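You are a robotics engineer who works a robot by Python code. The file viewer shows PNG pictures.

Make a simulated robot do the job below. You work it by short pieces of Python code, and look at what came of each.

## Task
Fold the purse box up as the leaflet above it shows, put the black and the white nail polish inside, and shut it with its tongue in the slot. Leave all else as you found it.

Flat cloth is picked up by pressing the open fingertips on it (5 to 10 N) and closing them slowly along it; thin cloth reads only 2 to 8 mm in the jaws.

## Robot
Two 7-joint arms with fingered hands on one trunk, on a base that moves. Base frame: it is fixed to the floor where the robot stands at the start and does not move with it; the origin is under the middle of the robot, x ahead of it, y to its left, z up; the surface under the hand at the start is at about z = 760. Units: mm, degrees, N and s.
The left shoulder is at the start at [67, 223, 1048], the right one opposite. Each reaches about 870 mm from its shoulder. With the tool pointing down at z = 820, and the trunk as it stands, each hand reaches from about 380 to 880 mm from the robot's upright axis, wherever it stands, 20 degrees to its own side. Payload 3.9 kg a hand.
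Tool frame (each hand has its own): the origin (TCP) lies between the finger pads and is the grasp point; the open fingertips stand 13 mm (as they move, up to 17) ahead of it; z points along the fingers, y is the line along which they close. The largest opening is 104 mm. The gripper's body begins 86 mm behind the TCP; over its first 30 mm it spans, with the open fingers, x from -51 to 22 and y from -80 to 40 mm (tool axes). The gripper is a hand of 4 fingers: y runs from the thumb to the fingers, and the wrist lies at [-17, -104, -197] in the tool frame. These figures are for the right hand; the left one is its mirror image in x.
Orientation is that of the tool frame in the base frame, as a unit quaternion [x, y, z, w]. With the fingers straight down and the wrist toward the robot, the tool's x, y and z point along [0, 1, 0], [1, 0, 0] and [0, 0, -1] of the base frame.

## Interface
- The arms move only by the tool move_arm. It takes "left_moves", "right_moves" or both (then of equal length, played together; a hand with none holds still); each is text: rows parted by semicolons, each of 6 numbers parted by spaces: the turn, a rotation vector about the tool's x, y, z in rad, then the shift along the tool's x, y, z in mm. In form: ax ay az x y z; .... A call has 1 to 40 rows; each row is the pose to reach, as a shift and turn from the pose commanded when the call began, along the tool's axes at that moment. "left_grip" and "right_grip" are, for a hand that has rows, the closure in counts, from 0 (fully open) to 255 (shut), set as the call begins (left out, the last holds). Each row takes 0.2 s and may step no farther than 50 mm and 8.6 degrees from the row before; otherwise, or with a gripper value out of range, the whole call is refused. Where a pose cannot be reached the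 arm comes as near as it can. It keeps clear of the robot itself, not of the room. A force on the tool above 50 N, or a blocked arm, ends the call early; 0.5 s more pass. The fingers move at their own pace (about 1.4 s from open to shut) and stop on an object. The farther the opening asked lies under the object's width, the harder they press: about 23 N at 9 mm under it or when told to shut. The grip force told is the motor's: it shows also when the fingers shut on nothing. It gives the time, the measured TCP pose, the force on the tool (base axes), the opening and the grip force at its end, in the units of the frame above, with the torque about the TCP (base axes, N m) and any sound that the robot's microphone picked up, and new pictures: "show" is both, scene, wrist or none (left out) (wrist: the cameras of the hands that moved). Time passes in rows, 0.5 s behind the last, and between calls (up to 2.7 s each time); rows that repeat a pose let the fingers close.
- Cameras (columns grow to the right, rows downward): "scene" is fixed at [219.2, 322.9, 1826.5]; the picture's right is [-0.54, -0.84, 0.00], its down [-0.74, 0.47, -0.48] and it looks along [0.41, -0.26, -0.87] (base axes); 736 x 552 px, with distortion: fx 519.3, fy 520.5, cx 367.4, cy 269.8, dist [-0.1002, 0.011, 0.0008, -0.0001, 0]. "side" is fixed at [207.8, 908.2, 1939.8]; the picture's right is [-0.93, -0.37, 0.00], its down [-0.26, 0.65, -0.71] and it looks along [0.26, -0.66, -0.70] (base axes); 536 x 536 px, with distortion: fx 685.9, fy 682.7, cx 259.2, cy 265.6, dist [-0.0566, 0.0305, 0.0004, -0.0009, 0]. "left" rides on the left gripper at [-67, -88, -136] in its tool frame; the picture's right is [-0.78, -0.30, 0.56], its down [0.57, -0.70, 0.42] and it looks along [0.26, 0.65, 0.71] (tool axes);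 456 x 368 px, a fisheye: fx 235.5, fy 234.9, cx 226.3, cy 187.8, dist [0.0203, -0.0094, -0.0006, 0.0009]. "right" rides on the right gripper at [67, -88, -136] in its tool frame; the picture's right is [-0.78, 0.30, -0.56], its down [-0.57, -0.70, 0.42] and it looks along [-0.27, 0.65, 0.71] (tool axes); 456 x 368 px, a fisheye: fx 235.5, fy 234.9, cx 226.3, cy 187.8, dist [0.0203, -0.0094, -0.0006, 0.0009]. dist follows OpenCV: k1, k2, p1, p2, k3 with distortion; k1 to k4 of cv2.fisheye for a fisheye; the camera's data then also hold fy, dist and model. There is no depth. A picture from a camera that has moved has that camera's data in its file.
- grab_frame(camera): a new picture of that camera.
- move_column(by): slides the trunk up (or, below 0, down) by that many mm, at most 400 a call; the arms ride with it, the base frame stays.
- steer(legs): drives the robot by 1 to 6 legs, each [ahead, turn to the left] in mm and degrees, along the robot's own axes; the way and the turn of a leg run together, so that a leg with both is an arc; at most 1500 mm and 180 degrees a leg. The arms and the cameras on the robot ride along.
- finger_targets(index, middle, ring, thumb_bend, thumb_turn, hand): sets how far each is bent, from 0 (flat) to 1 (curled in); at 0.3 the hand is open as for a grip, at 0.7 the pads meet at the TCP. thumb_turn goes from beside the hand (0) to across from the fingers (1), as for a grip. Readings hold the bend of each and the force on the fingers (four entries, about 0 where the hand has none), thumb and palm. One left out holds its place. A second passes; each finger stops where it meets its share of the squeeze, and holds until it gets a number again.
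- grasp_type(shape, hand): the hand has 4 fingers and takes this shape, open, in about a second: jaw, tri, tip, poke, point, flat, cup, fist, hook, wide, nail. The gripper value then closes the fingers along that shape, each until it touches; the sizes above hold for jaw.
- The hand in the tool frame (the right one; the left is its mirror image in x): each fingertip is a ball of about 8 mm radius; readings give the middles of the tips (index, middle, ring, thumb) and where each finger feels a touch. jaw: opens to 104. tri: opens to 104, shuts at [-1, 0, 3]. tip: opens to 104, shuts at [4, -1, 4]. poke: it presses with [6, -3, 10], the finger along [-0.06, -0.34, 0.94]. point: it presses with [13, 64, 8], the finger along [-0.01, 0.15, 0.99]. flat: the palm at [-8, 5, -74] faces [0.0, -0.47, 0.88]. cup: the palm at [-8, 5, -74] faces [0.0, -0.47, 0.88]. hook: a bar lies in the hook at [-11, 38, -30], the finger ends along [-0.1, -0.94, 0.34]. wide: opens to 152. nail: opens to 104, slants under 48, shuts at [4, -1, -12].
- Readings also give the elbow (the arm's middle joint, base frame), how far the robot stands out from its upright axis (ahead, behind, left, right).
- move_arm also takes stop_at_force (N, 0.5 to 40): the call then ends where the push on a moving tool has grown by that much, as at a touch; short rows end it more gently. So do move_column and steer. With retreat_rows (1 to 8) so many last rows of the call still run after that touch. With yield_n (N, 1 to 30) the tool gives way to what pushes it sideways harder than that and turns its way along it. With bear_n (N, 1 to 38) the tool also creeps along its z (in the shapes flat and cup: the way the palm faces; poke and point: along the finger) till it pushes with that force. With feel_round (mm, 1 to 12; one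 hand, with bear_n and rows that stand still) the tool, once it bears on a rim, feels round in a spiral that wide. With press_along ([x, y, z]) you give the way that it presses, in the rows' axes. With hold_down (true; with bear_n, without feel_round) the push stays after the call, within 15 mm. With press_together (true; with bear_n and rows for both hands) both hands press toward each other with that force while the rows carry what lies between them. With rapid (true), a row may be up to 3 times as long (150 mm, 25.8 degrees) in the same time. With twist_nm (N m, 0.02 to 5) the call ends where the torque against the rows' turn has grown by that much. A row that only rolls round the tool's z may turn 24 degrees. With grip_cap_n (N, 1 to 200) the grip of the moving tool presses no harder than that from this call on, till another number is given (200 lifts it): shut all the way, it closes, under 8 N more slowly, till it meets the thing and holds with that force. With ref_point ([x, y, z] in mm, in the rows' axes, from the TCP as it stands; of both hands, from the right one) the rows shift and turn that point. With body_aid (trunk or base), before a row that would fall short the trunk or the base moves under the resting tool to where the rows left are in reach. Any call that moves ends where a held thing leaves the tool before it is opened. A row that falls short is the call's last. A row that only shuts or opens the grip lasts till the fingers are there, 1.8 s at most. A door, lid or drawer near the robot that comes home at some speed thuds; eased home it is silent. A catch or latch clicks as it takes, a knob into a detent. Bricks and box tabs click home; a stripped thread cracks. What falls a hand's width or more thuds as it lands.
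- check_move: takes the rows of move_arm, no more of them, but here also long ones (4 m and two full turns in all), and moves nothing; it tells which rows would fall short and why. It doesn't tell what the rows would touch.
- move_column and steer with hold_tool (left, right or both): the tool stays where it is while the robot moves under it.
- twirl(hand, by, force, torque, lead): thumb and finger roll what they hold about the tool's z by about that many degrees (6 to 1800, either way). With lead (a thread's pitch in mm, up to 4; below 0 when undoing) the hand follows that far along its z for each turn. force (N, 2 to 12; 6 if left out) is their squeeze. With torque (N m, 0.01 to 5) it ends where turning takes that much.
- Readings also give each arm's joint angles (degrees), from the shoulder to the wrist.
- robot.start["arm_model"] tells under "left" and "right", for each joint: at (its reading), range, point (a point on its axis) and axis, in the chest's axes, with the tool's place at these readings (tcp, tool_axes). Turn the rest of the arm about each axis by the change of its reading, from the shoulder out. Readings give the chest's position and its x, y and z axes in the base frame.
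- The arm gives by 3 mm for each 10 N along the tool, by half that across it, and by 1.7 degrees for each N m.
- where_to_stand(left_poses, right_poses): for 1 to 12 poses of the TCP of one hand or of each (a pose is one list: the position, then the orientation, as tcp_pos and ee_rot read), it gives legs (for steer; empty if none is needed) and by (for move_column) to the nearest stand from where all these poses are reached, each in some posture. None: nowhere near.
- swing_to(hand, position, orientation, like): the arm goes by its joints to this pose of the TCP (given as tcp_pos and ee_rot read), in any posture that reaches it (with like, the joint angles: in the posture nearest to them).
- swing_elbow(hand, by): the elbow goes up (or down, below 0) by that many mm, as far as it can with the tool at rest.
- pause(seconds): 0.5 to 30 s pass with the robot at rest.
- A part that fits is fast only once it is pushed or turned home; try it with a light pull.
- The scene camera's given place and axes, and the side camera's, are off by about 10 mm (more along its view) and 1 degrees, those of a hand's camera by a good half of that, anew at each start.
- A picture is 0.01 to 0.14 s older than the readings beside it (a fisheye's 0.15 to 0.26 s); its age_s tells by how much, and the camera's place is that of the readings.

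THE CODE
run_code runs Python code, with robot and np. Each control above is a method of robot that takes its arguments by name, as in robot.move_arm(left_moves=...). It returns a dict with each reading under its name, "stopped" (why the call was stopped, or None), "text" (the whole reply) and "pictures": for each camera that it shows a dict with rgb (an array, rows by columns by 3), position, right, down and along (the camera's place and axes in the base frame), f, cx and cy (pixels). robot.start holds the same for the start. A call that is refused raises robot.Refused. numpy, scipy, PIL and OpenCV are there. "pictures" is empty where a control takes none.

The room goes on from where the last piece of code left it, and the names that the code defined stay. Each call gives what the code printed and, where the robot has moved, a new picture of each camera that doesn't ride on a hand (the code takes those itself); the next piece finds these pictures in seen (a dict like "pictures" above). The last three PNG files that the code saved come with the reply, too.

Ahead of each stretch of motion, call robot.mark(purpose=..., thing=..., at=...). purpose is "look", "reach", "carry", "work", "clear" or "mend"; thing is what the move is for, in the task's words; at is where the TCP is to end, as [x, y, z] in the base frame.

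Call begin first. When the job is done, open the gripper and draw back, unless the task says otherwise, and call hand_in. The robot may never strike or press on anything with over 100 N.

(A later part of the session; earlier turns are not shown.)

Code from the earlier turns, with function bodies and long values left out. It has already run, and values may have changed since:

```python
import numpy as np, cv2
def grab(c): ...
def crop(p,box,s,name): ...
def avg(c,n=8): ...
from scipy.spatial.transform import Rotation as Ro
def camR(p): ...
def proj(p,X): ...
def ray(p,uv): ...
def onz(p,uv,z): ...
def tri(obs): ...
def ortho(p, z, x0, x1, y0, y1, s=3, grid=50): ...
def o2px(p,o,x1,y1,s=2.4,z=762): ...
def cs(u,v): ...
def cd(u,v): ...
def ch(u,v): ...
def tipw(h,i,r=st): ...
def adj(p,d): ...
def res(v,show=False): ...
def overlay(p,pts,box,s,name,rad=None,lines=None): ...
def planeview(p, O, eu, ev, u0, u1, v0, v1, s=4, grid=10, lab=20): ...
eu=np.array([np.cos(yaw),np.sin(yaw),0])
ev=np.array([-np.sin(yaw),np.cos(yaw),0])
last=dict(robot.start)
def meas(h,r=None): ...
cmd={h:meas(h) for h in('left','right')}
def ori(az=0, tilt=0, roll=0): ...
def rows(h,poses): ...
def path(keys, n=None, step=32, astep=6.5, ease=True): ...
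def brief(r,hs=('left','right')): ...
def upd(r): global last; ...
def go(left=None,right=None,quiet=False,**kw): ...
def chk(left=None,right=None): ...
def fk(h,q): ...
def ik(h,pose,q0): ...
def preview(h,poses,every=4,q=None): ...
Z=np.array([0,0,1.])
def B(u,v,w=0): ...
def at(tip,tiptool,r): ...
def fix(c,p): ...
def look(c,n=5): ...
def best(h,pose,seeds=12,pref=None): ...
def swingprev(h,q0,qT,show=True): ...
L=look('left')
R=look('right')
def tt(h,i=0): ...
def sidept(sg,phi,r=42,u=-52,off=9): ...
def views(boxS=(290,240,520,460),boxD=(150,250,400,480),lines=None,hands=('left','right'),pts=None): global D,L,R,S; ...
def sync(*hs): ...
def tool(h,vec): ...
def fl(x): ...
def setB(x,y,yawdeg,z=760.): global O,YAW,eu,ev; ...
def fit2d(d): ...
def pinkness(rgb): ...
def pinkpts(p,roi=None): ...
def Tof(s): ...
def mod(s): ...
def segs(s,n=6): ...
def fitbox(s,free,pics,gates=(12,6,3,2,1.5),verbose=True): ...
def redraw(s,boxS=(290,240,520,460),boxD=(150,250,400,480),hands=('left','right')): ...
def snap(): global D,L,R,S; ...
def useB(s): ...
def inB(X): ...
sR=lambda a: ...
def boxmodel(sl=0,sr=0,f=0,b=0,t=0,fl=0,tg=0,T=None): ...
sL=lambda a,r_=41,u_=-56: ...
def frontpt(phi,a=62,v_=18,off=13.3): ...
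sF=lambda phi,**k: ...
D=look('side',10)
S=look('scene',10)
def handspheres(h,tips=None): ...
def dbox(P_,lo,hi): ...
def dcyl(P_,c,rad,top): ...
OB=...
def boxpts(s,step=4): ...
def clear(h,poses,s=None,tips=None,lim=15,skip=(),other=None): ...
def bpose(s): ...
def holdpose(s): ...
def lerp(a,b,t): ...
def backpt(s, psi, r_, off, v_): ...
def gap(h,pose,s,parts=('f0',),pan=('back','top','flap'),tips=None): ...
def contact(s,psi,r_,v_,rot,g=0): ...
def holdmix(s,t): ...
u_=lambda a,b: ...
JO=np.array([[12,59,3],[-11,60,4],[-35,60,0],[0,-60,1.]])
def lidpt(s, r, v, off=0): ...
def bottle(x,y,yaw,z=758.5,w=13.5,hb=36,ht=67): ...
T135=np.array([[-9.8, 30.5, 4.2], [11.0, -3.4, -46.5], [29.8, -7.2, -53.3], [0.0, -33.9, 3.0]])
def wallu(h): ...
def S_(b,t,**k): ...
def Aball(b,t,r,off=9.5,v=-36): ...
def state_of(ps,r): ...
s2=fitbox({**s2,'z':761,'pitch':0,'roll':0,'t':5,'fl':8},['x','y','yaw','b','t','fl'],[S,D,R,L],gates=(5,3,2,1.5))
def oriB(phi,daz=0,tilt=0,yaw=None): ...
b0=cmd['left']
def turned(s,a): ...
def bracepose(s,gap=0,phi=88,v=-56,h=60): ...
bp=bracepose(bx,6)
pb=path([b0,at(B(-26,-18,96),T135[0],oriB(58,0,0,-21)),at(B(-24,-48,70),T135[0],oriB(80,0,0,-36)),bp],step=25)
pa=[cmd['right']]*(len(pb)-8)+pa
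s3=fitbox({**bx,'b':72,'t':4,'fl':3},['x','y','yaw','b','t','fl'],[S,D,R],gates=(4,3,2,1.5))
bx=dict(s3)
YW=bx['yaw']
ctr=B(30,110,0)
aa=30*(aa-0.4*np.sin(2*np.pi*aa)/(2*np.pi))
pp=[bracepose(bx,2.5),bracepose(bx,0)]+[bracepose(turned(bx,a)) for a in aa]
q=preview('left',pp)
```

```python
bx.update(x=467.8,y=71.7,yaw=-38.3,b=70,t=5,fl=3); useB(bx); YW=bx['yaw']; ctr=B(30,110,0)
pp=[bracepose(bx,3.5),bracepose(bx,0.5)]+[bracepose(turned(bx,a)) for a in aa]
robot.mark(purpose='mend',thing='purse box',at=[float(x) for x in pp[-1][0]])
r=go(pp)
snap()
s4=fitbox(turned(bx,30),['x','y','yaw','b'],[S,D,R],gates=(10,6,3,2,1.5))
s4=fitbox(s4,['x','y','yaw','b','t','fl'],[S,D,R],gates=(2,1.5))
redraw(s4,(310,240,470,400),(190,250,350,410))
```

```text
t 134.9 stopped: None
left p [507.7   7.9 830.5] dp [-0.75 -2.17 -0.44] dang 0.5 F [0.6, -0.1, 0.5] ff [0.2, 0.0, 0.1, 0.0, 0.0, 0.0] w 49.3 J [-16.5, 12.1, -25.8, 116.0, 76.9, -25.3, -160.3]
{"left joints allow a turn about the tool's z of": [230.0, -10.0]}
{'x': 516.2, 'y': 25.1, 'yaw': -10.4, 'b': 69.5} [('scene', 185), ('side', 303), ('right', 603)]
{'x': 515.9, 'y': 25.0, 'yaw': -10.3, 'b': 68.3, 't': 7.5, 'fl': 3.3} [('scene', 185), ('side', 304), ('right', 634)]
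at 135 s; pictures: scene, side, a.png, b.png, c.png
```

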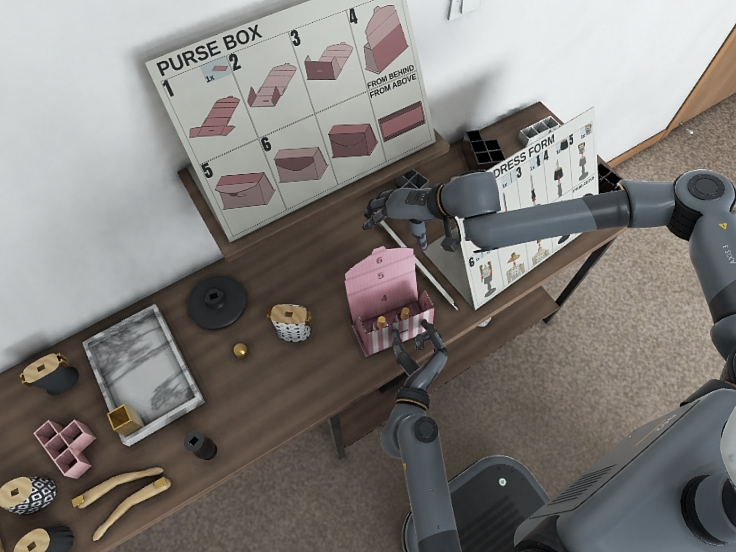

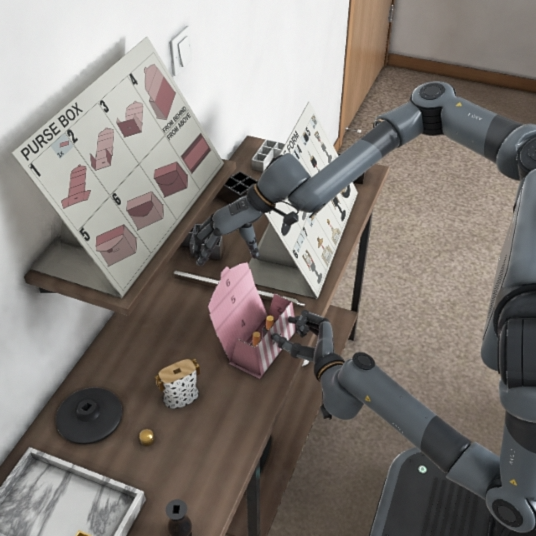

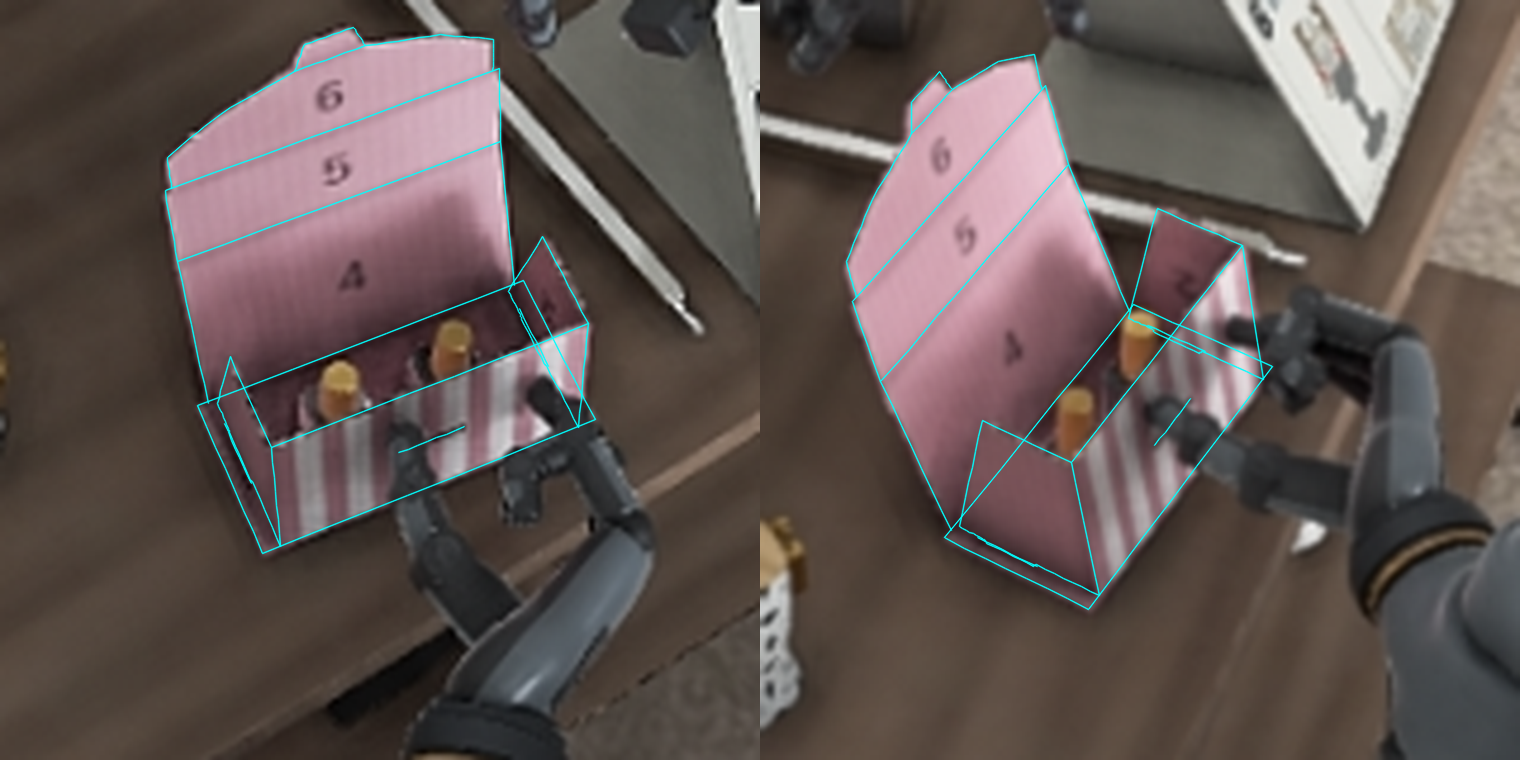

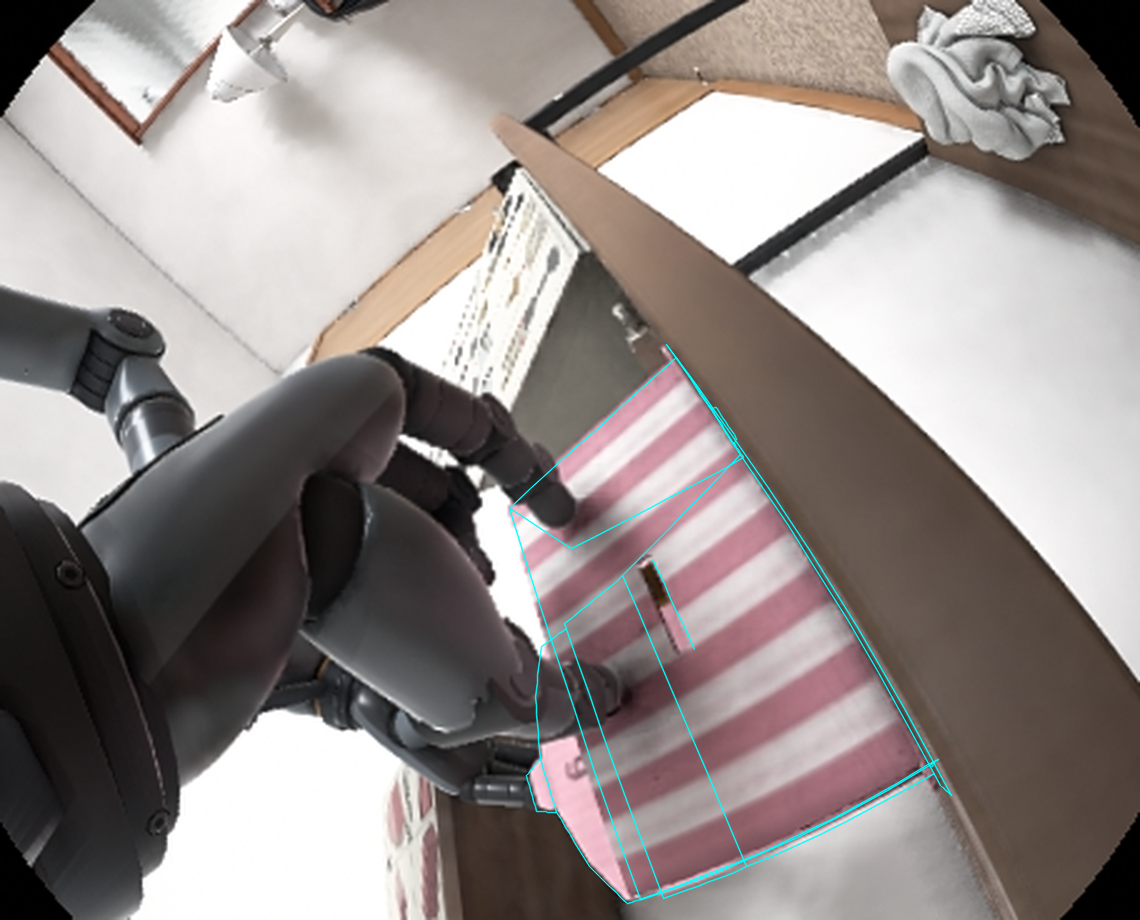

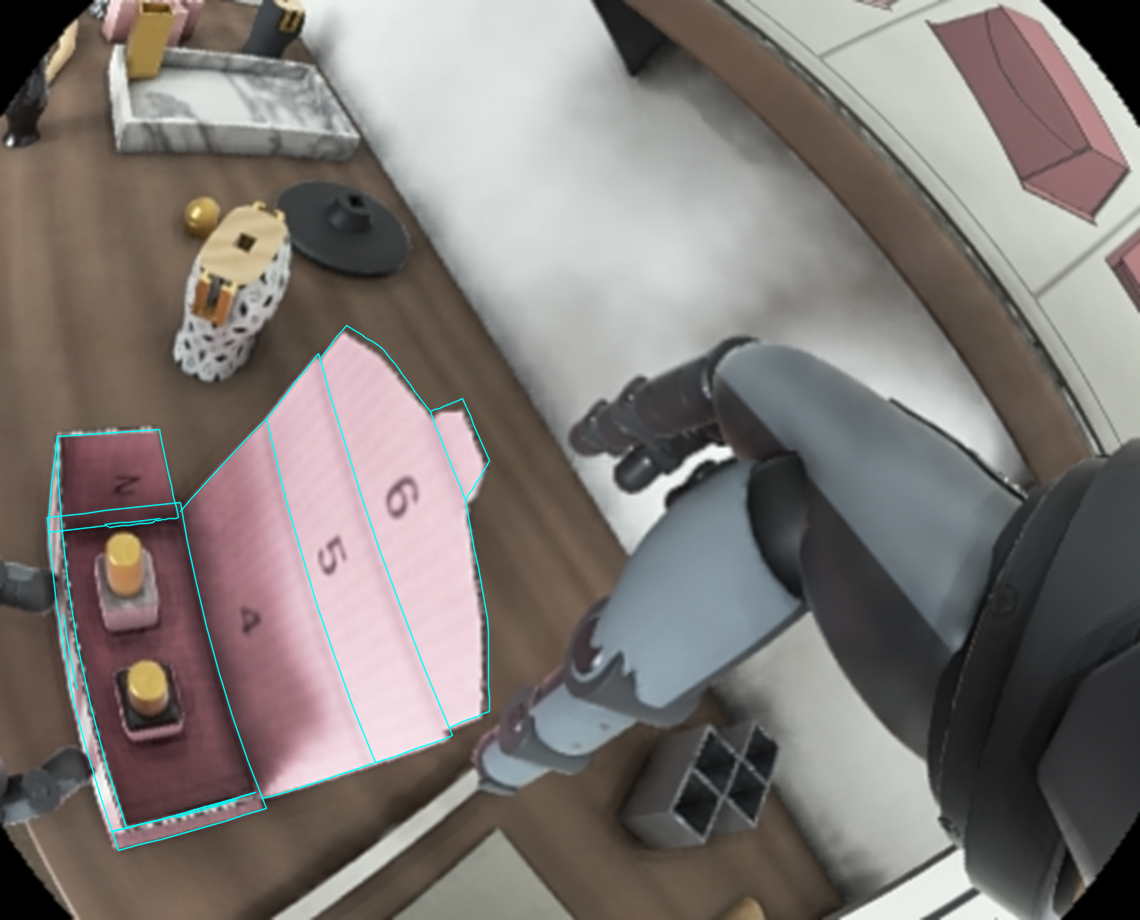

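```python
bx=dict(s4); useB(bx); YW=bx['yaw']
print([np.round(inB(meas('left')[0]+meas('left')[1].apply(t)),1) for t in last['left_fingertips']])
J155=np.array([[9.5,27,4],[-11.3,28,4],[-32,28,0],[0,-29,3.]])
def S_(b,t,**k): return {**bx,'b':b,'t':t,**k}
def Aball(b,t,r,off=9.5,v=-30): return lidpt(S_(b,t),r,v,off)
keysT=[(lidpt(S_(68,8),89,-30)+eu*19-Z*13,22,-2,S_(68,8)),(lidpt(S_(82,8),89,-30)+eu*10-Z*17,20,-8,S_(82,8)),(Aball(95,8,68,7),19,-12,S_(95,8)),(Aball(99.3,13,60,5),18,-15,S_(99.3,13)),(Aball(99.3,27,52,4),18,-15,S_(99.3,27)),
       (Aball(99.3,43,45,4),18,-15,S_(99.3,43)),(Aball(99.3,61,39,5.5),18,-15,S_(99.3,61)),(Aball(99.3,80.7,35.5,8),18,-15,S_(99.3,80.7))]
KT=[at(P,J155[3],ori(az+YW,tl)) for P,az,tl,s in keysT]
for (P,az,tl,s),ps in zip(keysT,KT):
    print(np.round(inB(P)),end=' ')
    clear('right',[ps],s,tips=J155,lim=20,other=('left',[cmd['left']],T135))
    if s['t']>40: clear('left',[cmd['left']],s,tips=T135,lim=16)
print([np.round(inB(KT[-1][0]+KT[-1][1].apply(t)),1) for t in J155])
app=path([cmd['right'],at(B(152,-72,168),J155[3],ori(26,3)),KT[0]],n=7)
clear('right',app,bx,tips=J155,lim=35); clear('right',app[:3],bx,tips=JO,lim=35)
pa=path([cmd['right'],at(B(152,-72,168),J155[3],ori(26,3))]+KT,n=30); chk(right=pa); preview('right',pa,every=6);
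```

```text
[array([ -1.1, -50.3,  58.9]), array([-50.5, -14. ,  82.2]), array([-57.7, -10.7, 101.5]), array([-1.3, 15.7, 69.9])]
[151. -30. 157.] right clear: [(6.2, 'flap', 'thumb', 0), (11.3, 'tongue', 'thumb', 0)]
[100. -30. 162.] right clear: [(-1.2, 'flap', 'thumb', 0), (7.3, 'tongue', 'thumb', 0), (16.5, 'top', 'thumb', 0)]
[ 61. -30. 158.] right clear: [(-1.8, 'flap', 'thumb', 0), (9.2, 'tongue', 'thumb', 0), (11.7, 'top', 'thumb', 0)]
[ 44. -30. 147.] right clear: [(-4.2, 'flap', 'thumb', 0), (3.5, 'top', 'thumb', 0), (12.1, 'tongue', 'thumb', 0)]
[ 35. -30. 134.] right clear: [(-5.7, 'flap', 'thumb', 0), (-4.0, 'top', 'thumb', 0)]
[ 29. -30. 120.] right clear: [(-5.9, 'top', 'thumb', 0), (-5.3, 'flap', 'thumb', 0), (11.5, 'back', 'f0', 0), (11.5, 'top', 'f0', 0), (17.0, 'back', 'f1', 0), (17.0, 'top', 'f1', 0)]
left clear: [(1.2, 'front', 'f0', 0), (3.3, 'front', 'thumb', 0)]
[ 28. -30. 108.] right clear: [(-4.4, 'top', 'thumb', 0), (0.1, 'flap', 'thumb', 0), (3.8, 'back', 'f0', 0), (3.8, 'top', 'f0', 0), (11.0, 'back', 'f1', 0), (11.0, 'top', 'f1', 0), (15.6, 'front', 'thumb', 0), (18.9, 'back', 'f2', 0), (18.9, 'top', 'f2', 0)]
left clear: [(1.2, 'front', 'f0', 0), (3.3, 'front', 'thumb', 0), (12.5, 'flap', 'f2', 0), (14.4, 'tongue', 'f2', 0)]
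[ 27. -30.  97.] right clear: [(-2.0, 'top', 'thumb', 0), (1.4, 'back', 'f0', 0), (4.4, 'flap', 'thumb', 0), (4.9, 'top', 'f0', 0), (7.1, 'front', 'thumb', 0), (8.6, 'back', 'f1', 0), (11.6, 'top', 'f1', 0), (16.5, 'back', 'f2', 0), (17.8, 'top', 'f2', 0)]
left clear: [(-3.2, 'tongue', 'f1', 0), (1.2, 'front', 'f0', 0), (3.3, 'front', 'thumb', 0), (5.5, 'flap', 'f1', 0), (5.8, 'flap', 'thumb', 0), (7.4, 'tongue', 'thumb', 0), (8.9, 'tongue', 'f2', 0), (11.8, 'flap', 'f2', 0), (15.5, 'top', 'thumb', 0)]
[array([75.1, -4.3, 81.9]), array([ 82.5, -23.8,  81.6]), array([ 89.9, -43.2,  85.5]), array([ 26.9, -30. ,  97.3])]
right clear: [(6.2, 'flap', 'thumb', 6), (11.3, 'tongue', 'thumb', 6), (15.0, 'shelf', 'palm', 2), (27.5, 'shelf', 'f2', 0), (29.0, 'shelf', 'f1', 0), (29.9, 'top', 'thumb', 6), (30.4, 'shelf', 'ring', 6), (32.7, 'stand', 'ring', 1), (33.9, 'shelf', 'f0', 1), (34.6, 'flap', 'f0', 0), (34.8, 'tongue', 'f0', 0)]
right clear: [(12.6, 'flap', 'thumb', 2), (15.0, 'shelf', 'palm', 2), (27.5, 'shelf', 'f2', 0), (29.0, 'shelf', 'f1', 0), (29.4, 'top', 'thumb', 0), (32.7, 'stand', 'ring', 1), (33.9, 'shelf', 'f0', 1)]
every row is in reach
right fingertips at the last pose, as now bent (base frame): [[621.0, 14.0, 835.0], [623.0, -9.0, 834.0], [628.0, -33.0, 837.0], [509.0, -13.0, 868.0]]
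0 [ 73.  55. -82. 100.  53. -39.  47.] err 0.0 elb [ 328. -385. 1180.] wr [ 565. -132. 1119.]
6 [ 75.  52. -82.  95.  56. -45.  49.] err 0.0 elb [ 338. -370. 1182.] wr [ 584. -124. 1124.]
12 [ 77.  41. -83.  87.  55. -56.  63.] err 0.0 elb [ 362. -321. 1173.] wr [ 596.  -63. 1120.]
18 [ 78.  44. -82.  99.  60. -67.  70.] err 0.0 elb [ 358. -332. 1181.] wr [ 547.  -39. 1131.]
24 [ 75.  43. -84. 103.  59. -68.  75.] err 0.0 elb [ 356. -333. 1165.] wr [ 522.  -29. 1098.]
29 [ 73.  41. -86. 101.  56. -67.  76.] err 0.0 elb [ 355. -330. 1152.] wr [ 518.  -29. 1071.]
at 135 s; pictures: scene, side
```

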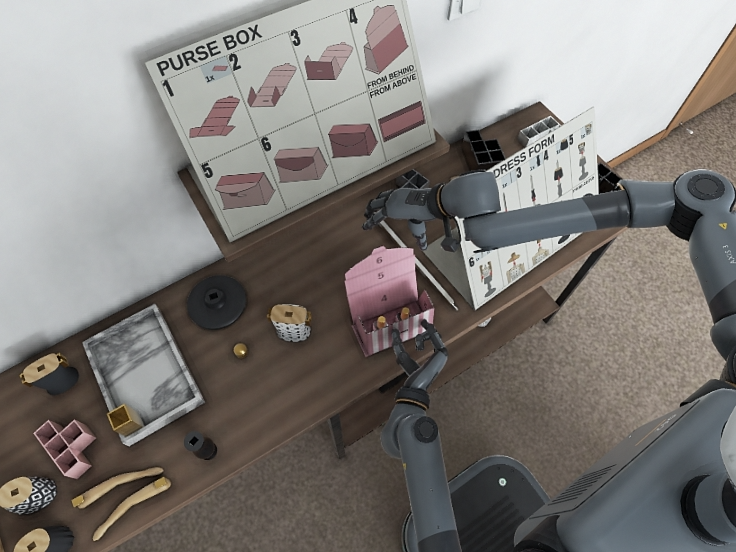

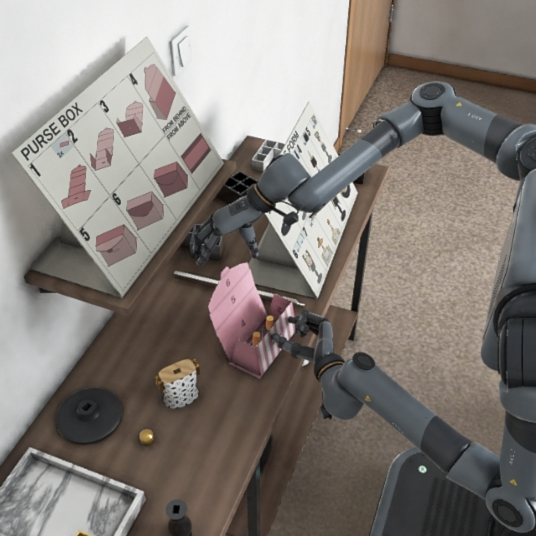

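```python
pa=path([cmd['right'],at(B(148,-74,160),J155[3],ori(26,4))]+KT[:7],n=27)
clear('right',pa[:8],bx,tips=J155,lim=25); clear('right',pa[:4],bx,tips=JO,lim=25)
robot.mark(purpose='work',thing='back and top of the purse box',at=[float(x) for x in KT[-1][0]])
r=go([cmd['left']],pa,right_grip=155)
print(r['left_fingertips'],r['right_fingertips'])
snap()
s5=fitbox({**bx,'b':99.3,'t':58},['x','y','yaw','t','fl'],[S,D,R],gates=(8,4,2,1.5))
redraw(s5,(320,260,470,400),(200,260,350,410))
```

```text
right clear: [(3.8, 'flap', 'thumb', 0), (23.6, 'shelf', 'palm', 7)]
right clear: [(12.0, 'flap', 'thumb', 3), (24.0, 'shelf', 'palm', 0), (25.0, 'top', 'thumb', 3)]
t 140.7 stopped: None
left p [507.4   8.4 830.6] dp [-1.05 -1.67 -0.34] dang 0.3 F [-0.4, 0.2, -0.6] ff [0.0, 0.0, 0.3, 0.0, 0.0, 0.0] w 49.3 J [-16.4, 12.2, -25.8, 115.8, 77.3, -25.3, -160.8]
right p [566.4  -5.4 863.1] dp [ 0.22  0.09 -0.93] dang 0.6 F [-1.2, -0.6, 2.5] ff [0.0, 0.0, 0.0, 0.0, 2.9, 0.0] w 39.9 J [73.4, 41.8, -85.2, 101.8, 57.2, -67.2, 75.7]
{'right_touch': [None, None, None, [3.2, -33.5, 13.2]], "left joints allow a turn about the tool's z of": [230.0, -10.0], "right joints allow a turn about the tool's z of": [110.0, -120.0]}
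[[-10.4, 31.9, 4.7], [11.0, -3.8, -46.0], [30.0, -7.0, -53.9], [0.5, -34.1, 3.3]] [[9.2, 28.2, 4.3], [-11.2, 27.7, 4.3], [-32.2, 28.9, 0.1], [0.1, -29.3, 3.5]]
{'x': 519.0, 'y': 22.4, 'yaw': -9.9, 't': 73.4, 'fl': -11.4} [('scene', 108), ('side', 138), ('right', 385)]
at 141 s; pictures: scene, side, a.png, b.png, c.png
```

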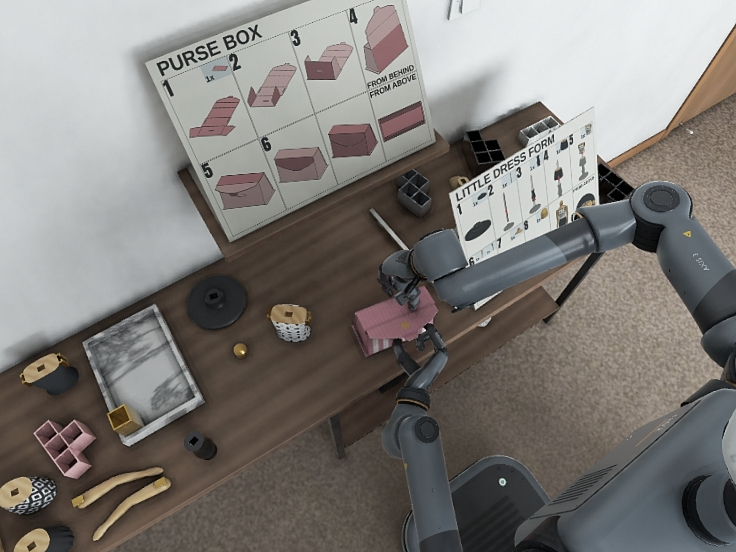

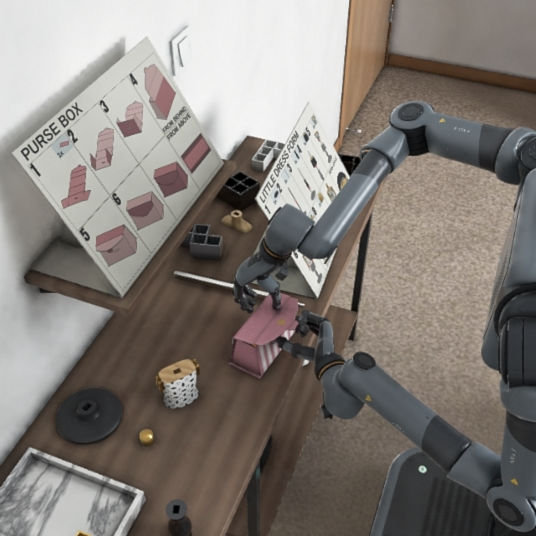

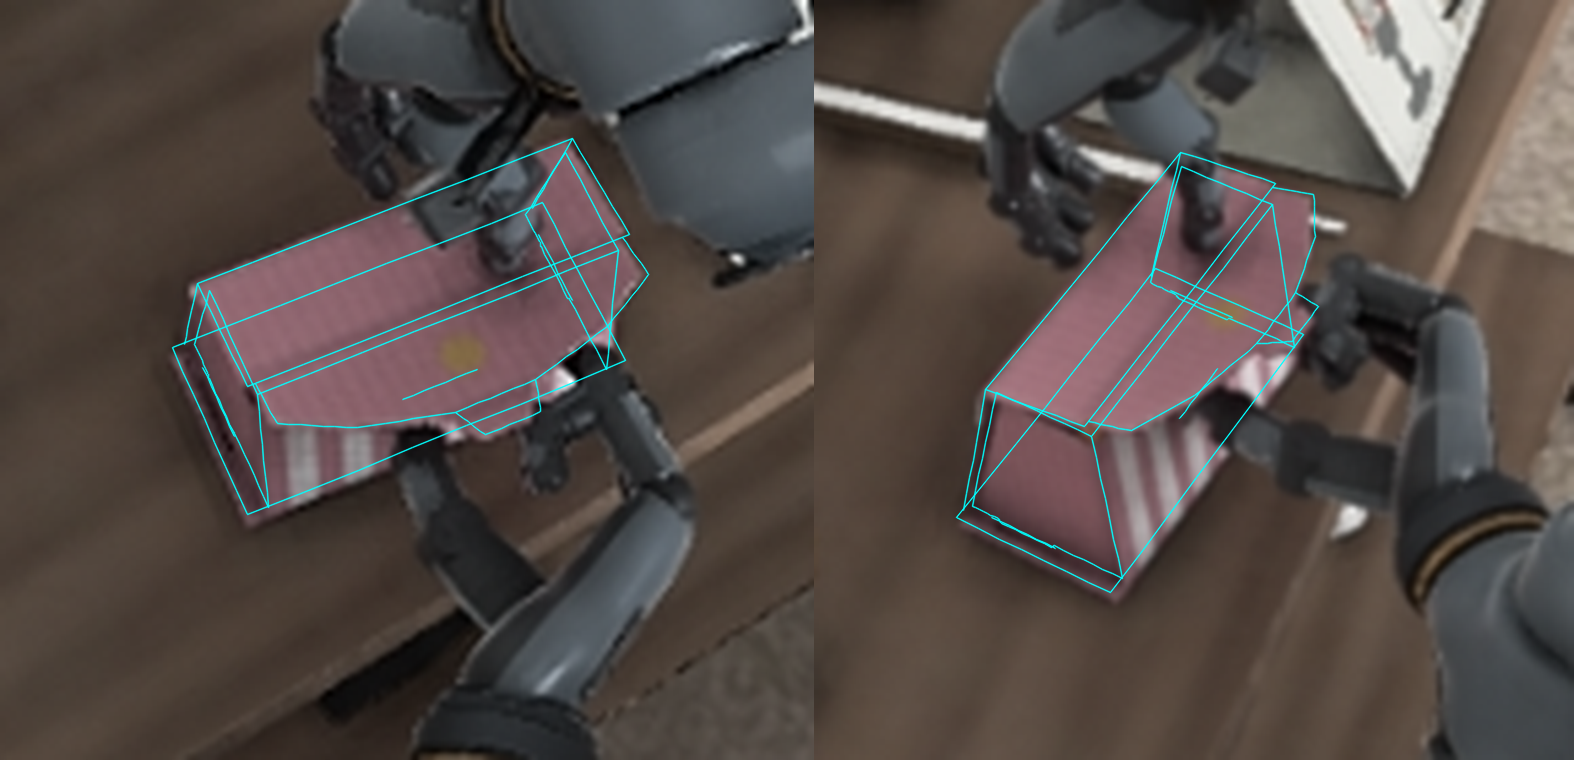

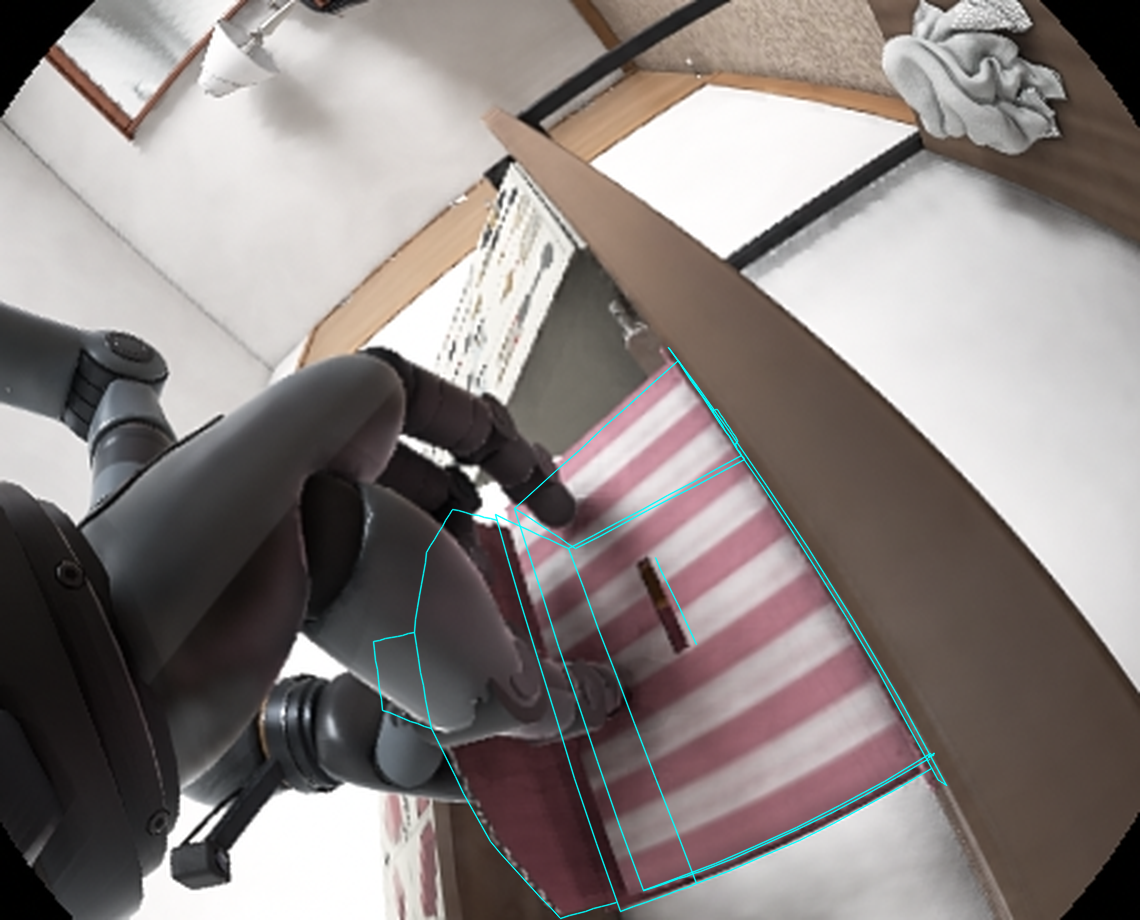

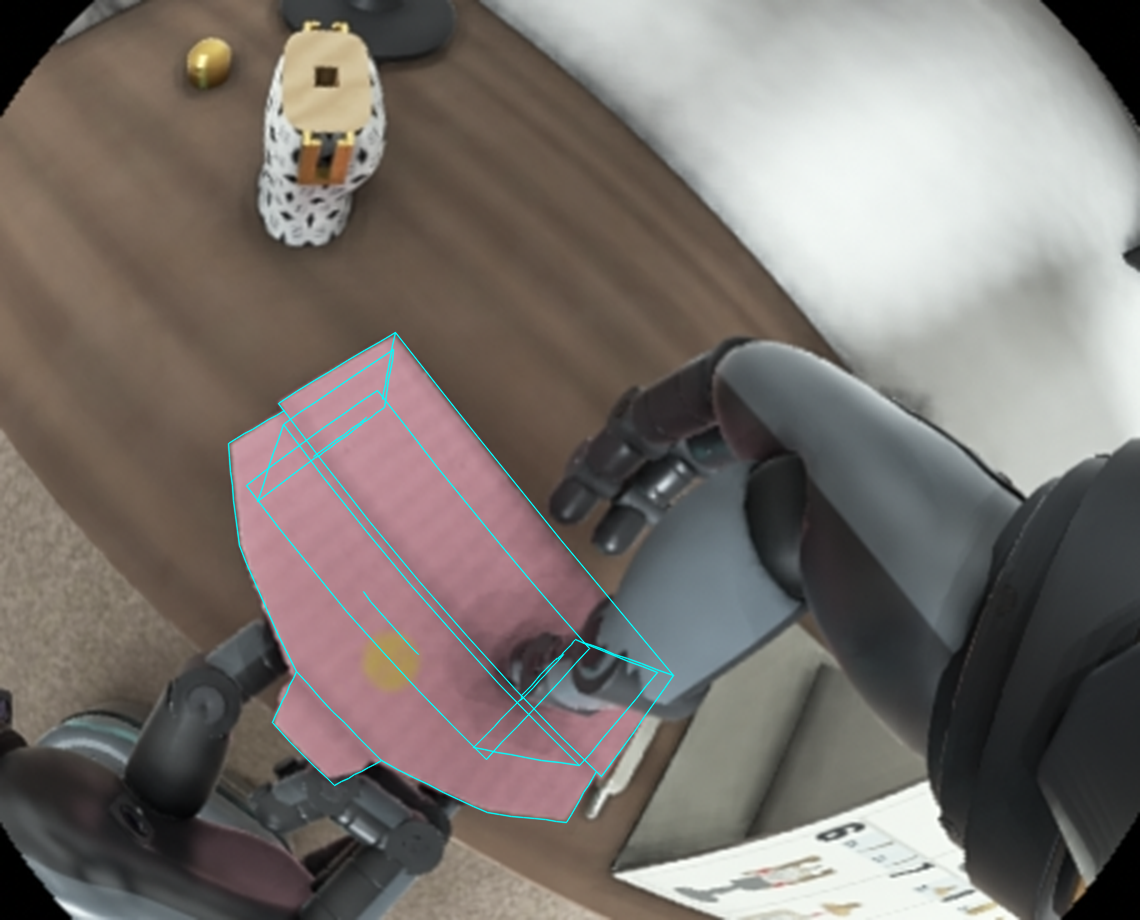

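```python
s5=fitbox({**bx,'b':97,'t':72,'fl':0},['b','t','fl'],[S,D,R],gates=(4,2,1.5))
p,q=meas('right'); print([np.round(inB(p+q.apply(t)),1) for t in last['right_fingertips']],inB(p+q.apply(last['right_touch'][3])))
print('crease45',inB(lidpt(s5,0,0)),'hinge56',inB(lidpt(s5,47.5,0)),[np.round(inB(x),1) for x in mod(s5)[-1]])
redraw(s5,(340,280,450,380),(220,285,320,385))
```

```text
{'b': 97.4, 't': 71.6, 'fl': -11.3} [('scene', 105), ('side', 151), ('right', 319)]
[array([77.1, -4.3, 90.5]), array([ 82.8, -23.8,  90.6]), array([ 91.4, -43.2,  94.2]), array([ 27.3, -29.8, 106.5])] [ 20.01 -28.77  98.27]
crease45 [65.31 -0.   89.74] hinge56 [18.68 -0.   98.76] [array([-23.9,  16. , 116.1]), array([-36.9,  11. , 121.4]), array([-36.9, -11. , 121.4]), array([-23.9, -16. , 116.1])]
at 141 s; pictures: a.png, b.png, c.png
```

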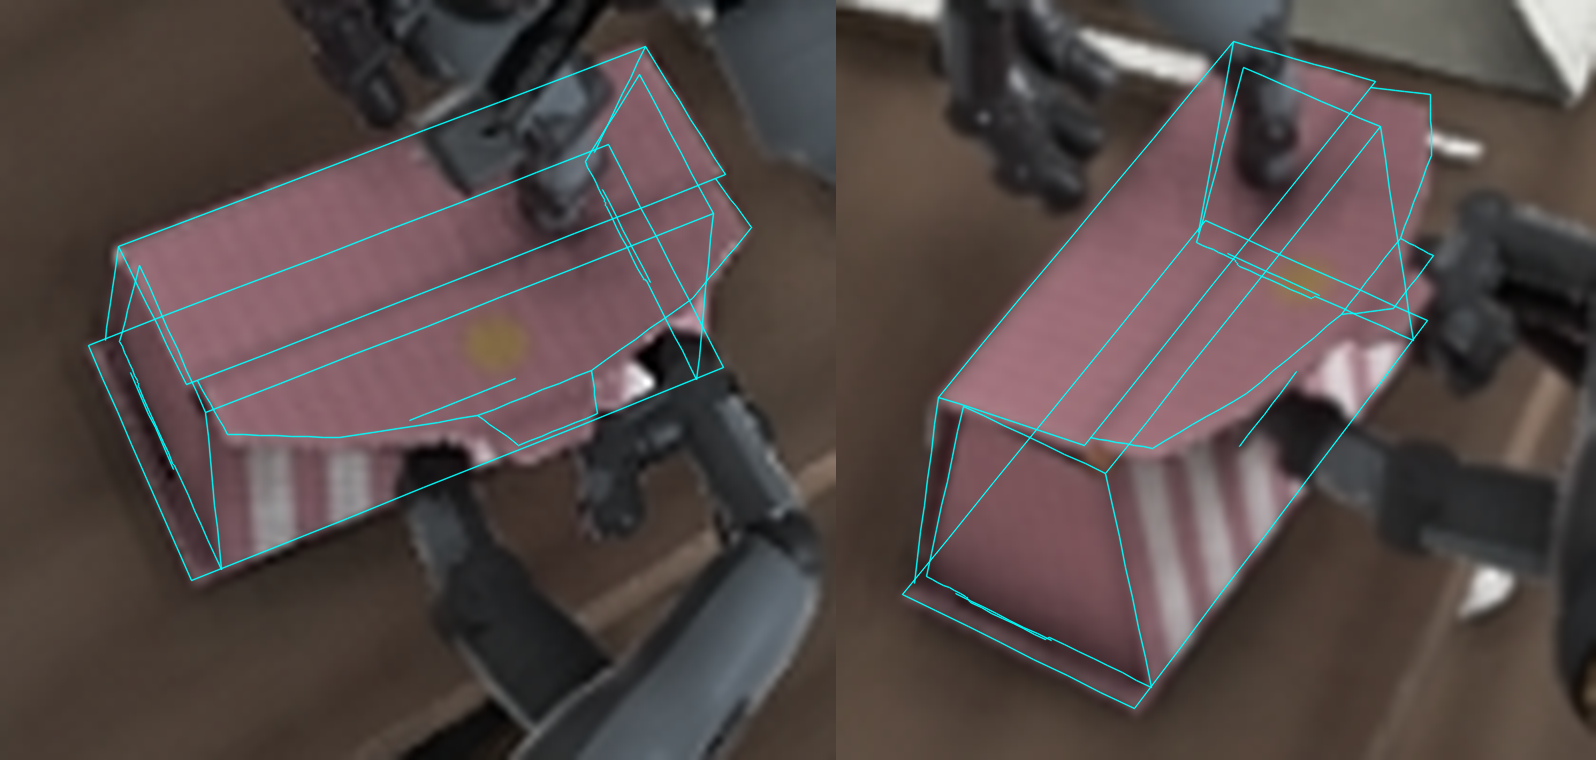

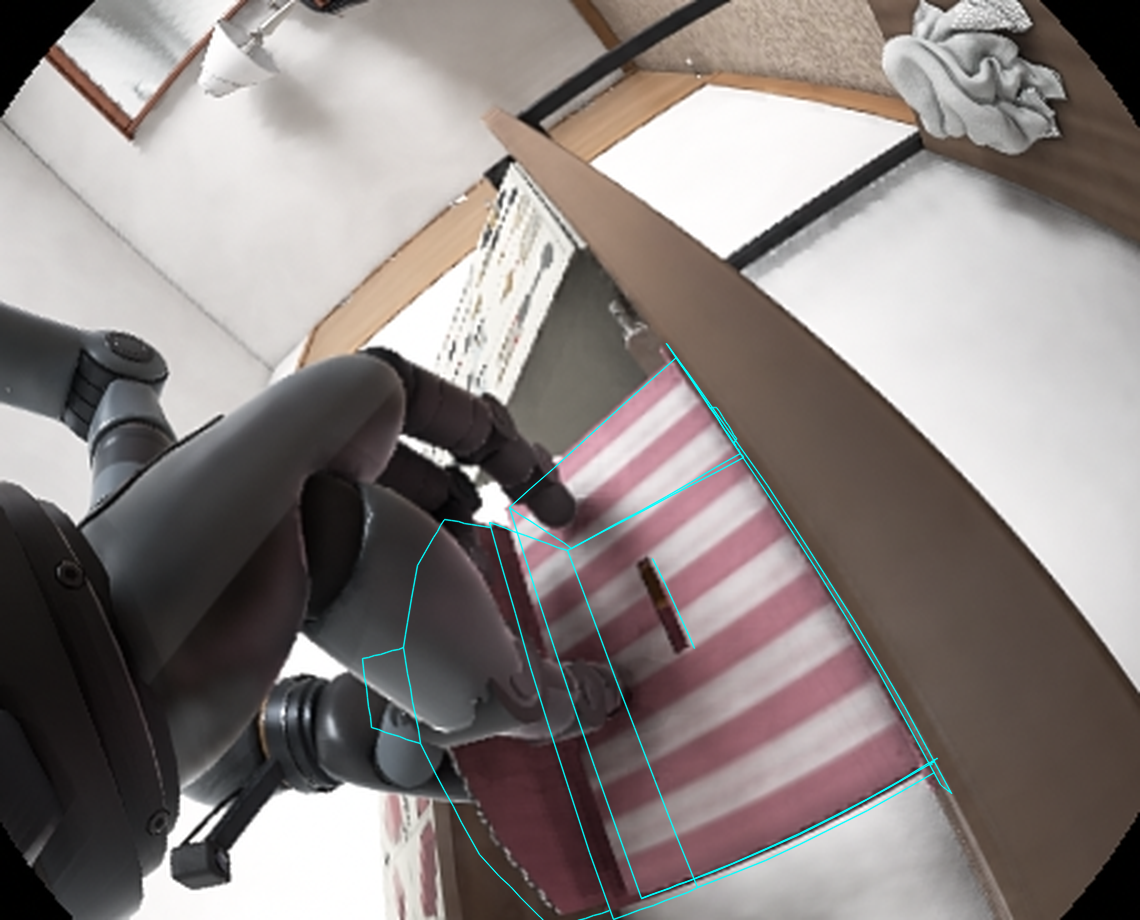

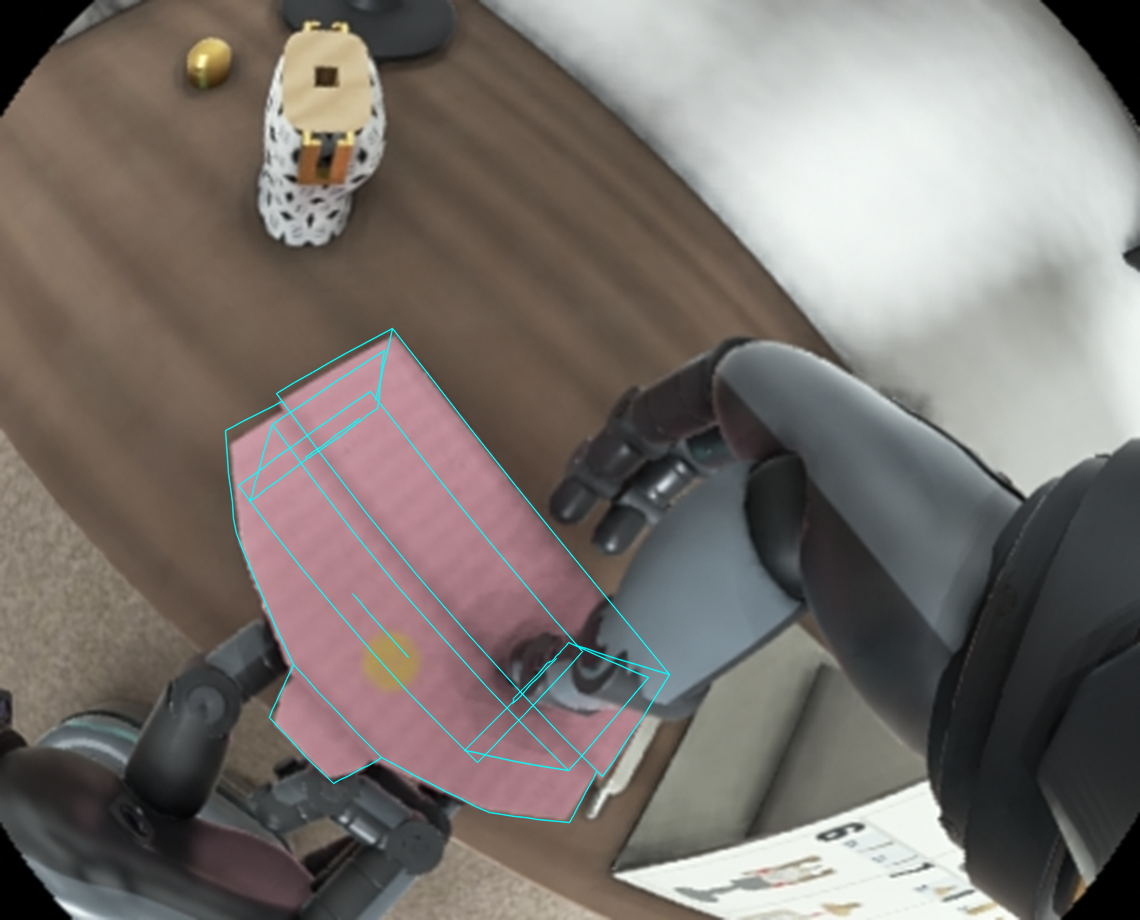

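```python
r0=cmd['right']
pa=[r0]+path([r0,(r0[0]-Z*9.5-eu*0.5,r0[1])],n=6)
b0=cmd['left']
TOP=np.array([[-12,59,3], [11.0, -3.4, -46.5], [29.8, -7.2, -53.3], [0.0, -60, 1.0]])
wait=at(B(-50,0,110),TOP[0],oriB(12))
pb=path([b0,(b0[0]-eu*28-Z*4+ev*4,oriB(84,0)),(B(-70,12,76),oriB(62)),(B(-66,42,108),oriB(32)),wait],step=26)
print(len(pb))
sC=S_(99.3,80.7,fl=3)
clear('left',pb[2:],sC,tips=TOP,lim=22,other=('right',pa[2:],J155)); clear('left',pb[2:5],sC,tips=T135,lim=22)
rr=chk(pb,pa); preview('left',pb)
```

```text
16
left clear: [(13.3, 'otherhand', 'palm', 13), (14.4, 'tongue', 'f0', 13), (15.9, 'flap', 'thumb', 0), (19.9, 'flap', 'f0', 13), (21.0, 'otherhand', 'f2', 13)]
left clear: [(12.0, 'flap', 'thumb', 0), (12.8, 'tongue', 'thumb', 0)]
every row is in reach
left fingertips at the last pose, as now bent (base frame): [[473.0, 61.0, 871.0], [490.0, 93.0, 924.0], [507.0, 93.0, 936.0], [495.0, 123.0, 874.0]]
right fingertips at the last pose, as now bent (base frame): [[591.0, 7.0, 843.0], [594.0, -13.0, 843.0], [599.0, -34.0, 847.0], [538.0, -10.0, 859.0]]
0 [ -19.   12.  -26.  117.   75.  -25. -158.] err 0.0 elb [ -4. 269. 911.] wr [324. 151. 857.]
4 [ -28.    7.  -25.  128.   49.  -40. -133.] err 0.0 elb [-48. 237. 921.] wr [297. 171. 907.]
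8 [-16.   2. -19. 134.  33. -76. -97.] err 0.0 elb [ 16. 224. 903.] wr [ 348.  193. 1010.]
12 [   5.    2.  -11.  124.   40. -102.  -77.] err 0.0 elb [125. 224. 903.] wr [ 436.  198. 1064.]
15 [  14.    1.   -7.  115.   43. -109.  -71.] err 0.0 elb [170. 221. 915.] wr [ 483.  197. 1072.]
at 141 s; pictures: scene, side
```

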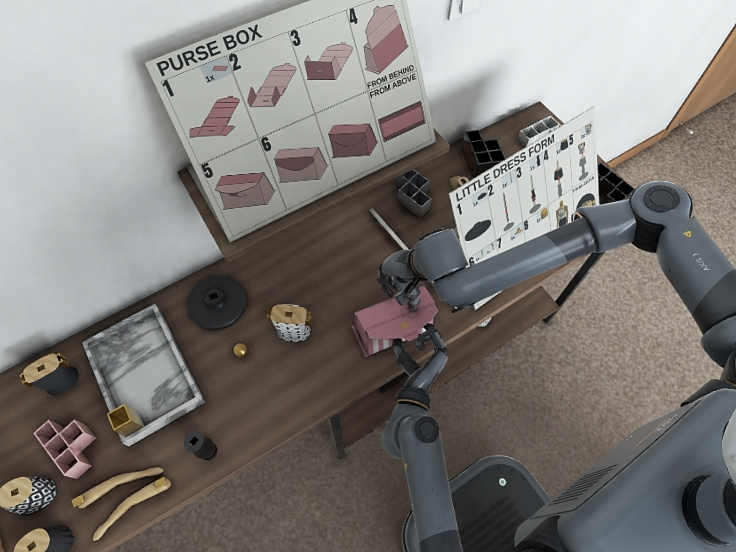

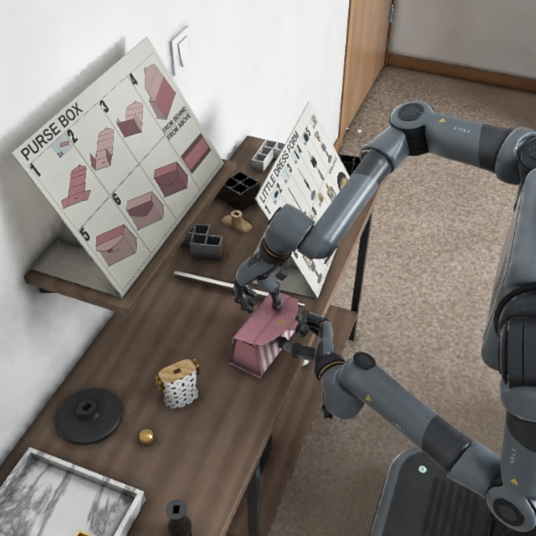

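```python
wait=at(B(-54,0,106),TOP[0],oriB(22))
pb=path([b0,(b0[0]-eu*28-Z*4+ev*4,oriB(84,0)),(B(-70,12,76),oriB(64)),(B(-68,42,105),oriB(38)),wait],step=26)
clear('left',pb[2:],sC,tips=TOP,lim=30,other=('right',pa[2:],J155))
robot.mark(purpose='work',thing='top of the purse box',at=[float(x) for x in pa[-1][0]])
r=go(pb,pa,left_grip=0,right_grip=172,grip_cap_n=6)
print(r['left_fingertips'],r['right_fingertips'])
snap()
p,q=meas('right'); print([np.round(inB(p+q.apply(t)),1) for t in last['right_fingertips']],[None if t is None else inB(p+q.apply(t)) for t in last.get('right_touch',[])])
s6=fitbox({**bx,'b':99.3,'t':80.7,'fl':0},['x','y','yaw','fl'],[S,D,R,L],gates=(4,2,1.5))
redraw(s6,(340,280,450,380),(220,285,320,385))
```

```text
left clear: [(11.9, 'tongue', 'f0', 11), (16.7, 'flap', 'thumb', 0), (19.8, 'flap', 'f0', 11), (22.9, 'otherhand', 'palm', 11), (24.2, 'tongue', 'f1', 0), (26.9, 'otherhand', 'f2', 11), (27.5, 'tongue', 'f2', 0)]
t 144.0 stopped: None
left p [484.6  90.5 875.6] dp [ 1.47 -0.44  1.32] dang 0.4 F [-0.3, 0.1, -0.5] ff [0.0, 0.0, 0.0, 0.1, 0.0, 0.0] w 102.0 J [7.6, 14.7, -14.0, 123.9, 49.5, -93.5, -70.6]
right p [567.2  -4.7 854.5] dp [ 1.52  0.7  -0.03] dang 0.5 F [-1.7, -0.4, 3.0] ff [0.0, 0.0, 0.0, 0.0, 2.5, 0.0] w 33.0 J [72.9, 41.1, -85.6, 100.8, 56.5, -66.6, 75.6]
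{'right_touch': [None, None, None, [4.7, -28.8, 12.5]], "left joints allow a turn about the tool's z of": [70.0, -60.0], "right joints allow a turn about the tool's z of": [100.0, -120.0]}
[[-12.1, 56.1, 4.2], [11.0, -3.8, -46.0], [30.0, -7.0, -53.9], [0.7, -59.8, 1.8]] [[8.7, 24.0, 3.8], [-11.1, 25.4, 3.8], [-32.1, 25.3, 0.0], [0.0, -24.8, 2.7]]
[array([74.2, -5.1, 83.5]), array([ 81.5, -23.5,  83. ]), array([ 88.8, -43.2,  86.6]), array([ 32.3, -27.7,  97.5])] [None, None, None, array([ 24.71, -25.12,  89.11])]
{'x': 510.9, 'y': 24.1, 'yaw': -10.6, 'fl': -1.5} [('scene', 99), ('side', 95), ('right', 178), ('left', 245)]
at 144 s; pictures: scene, side, a.png, b.png, c.png
```

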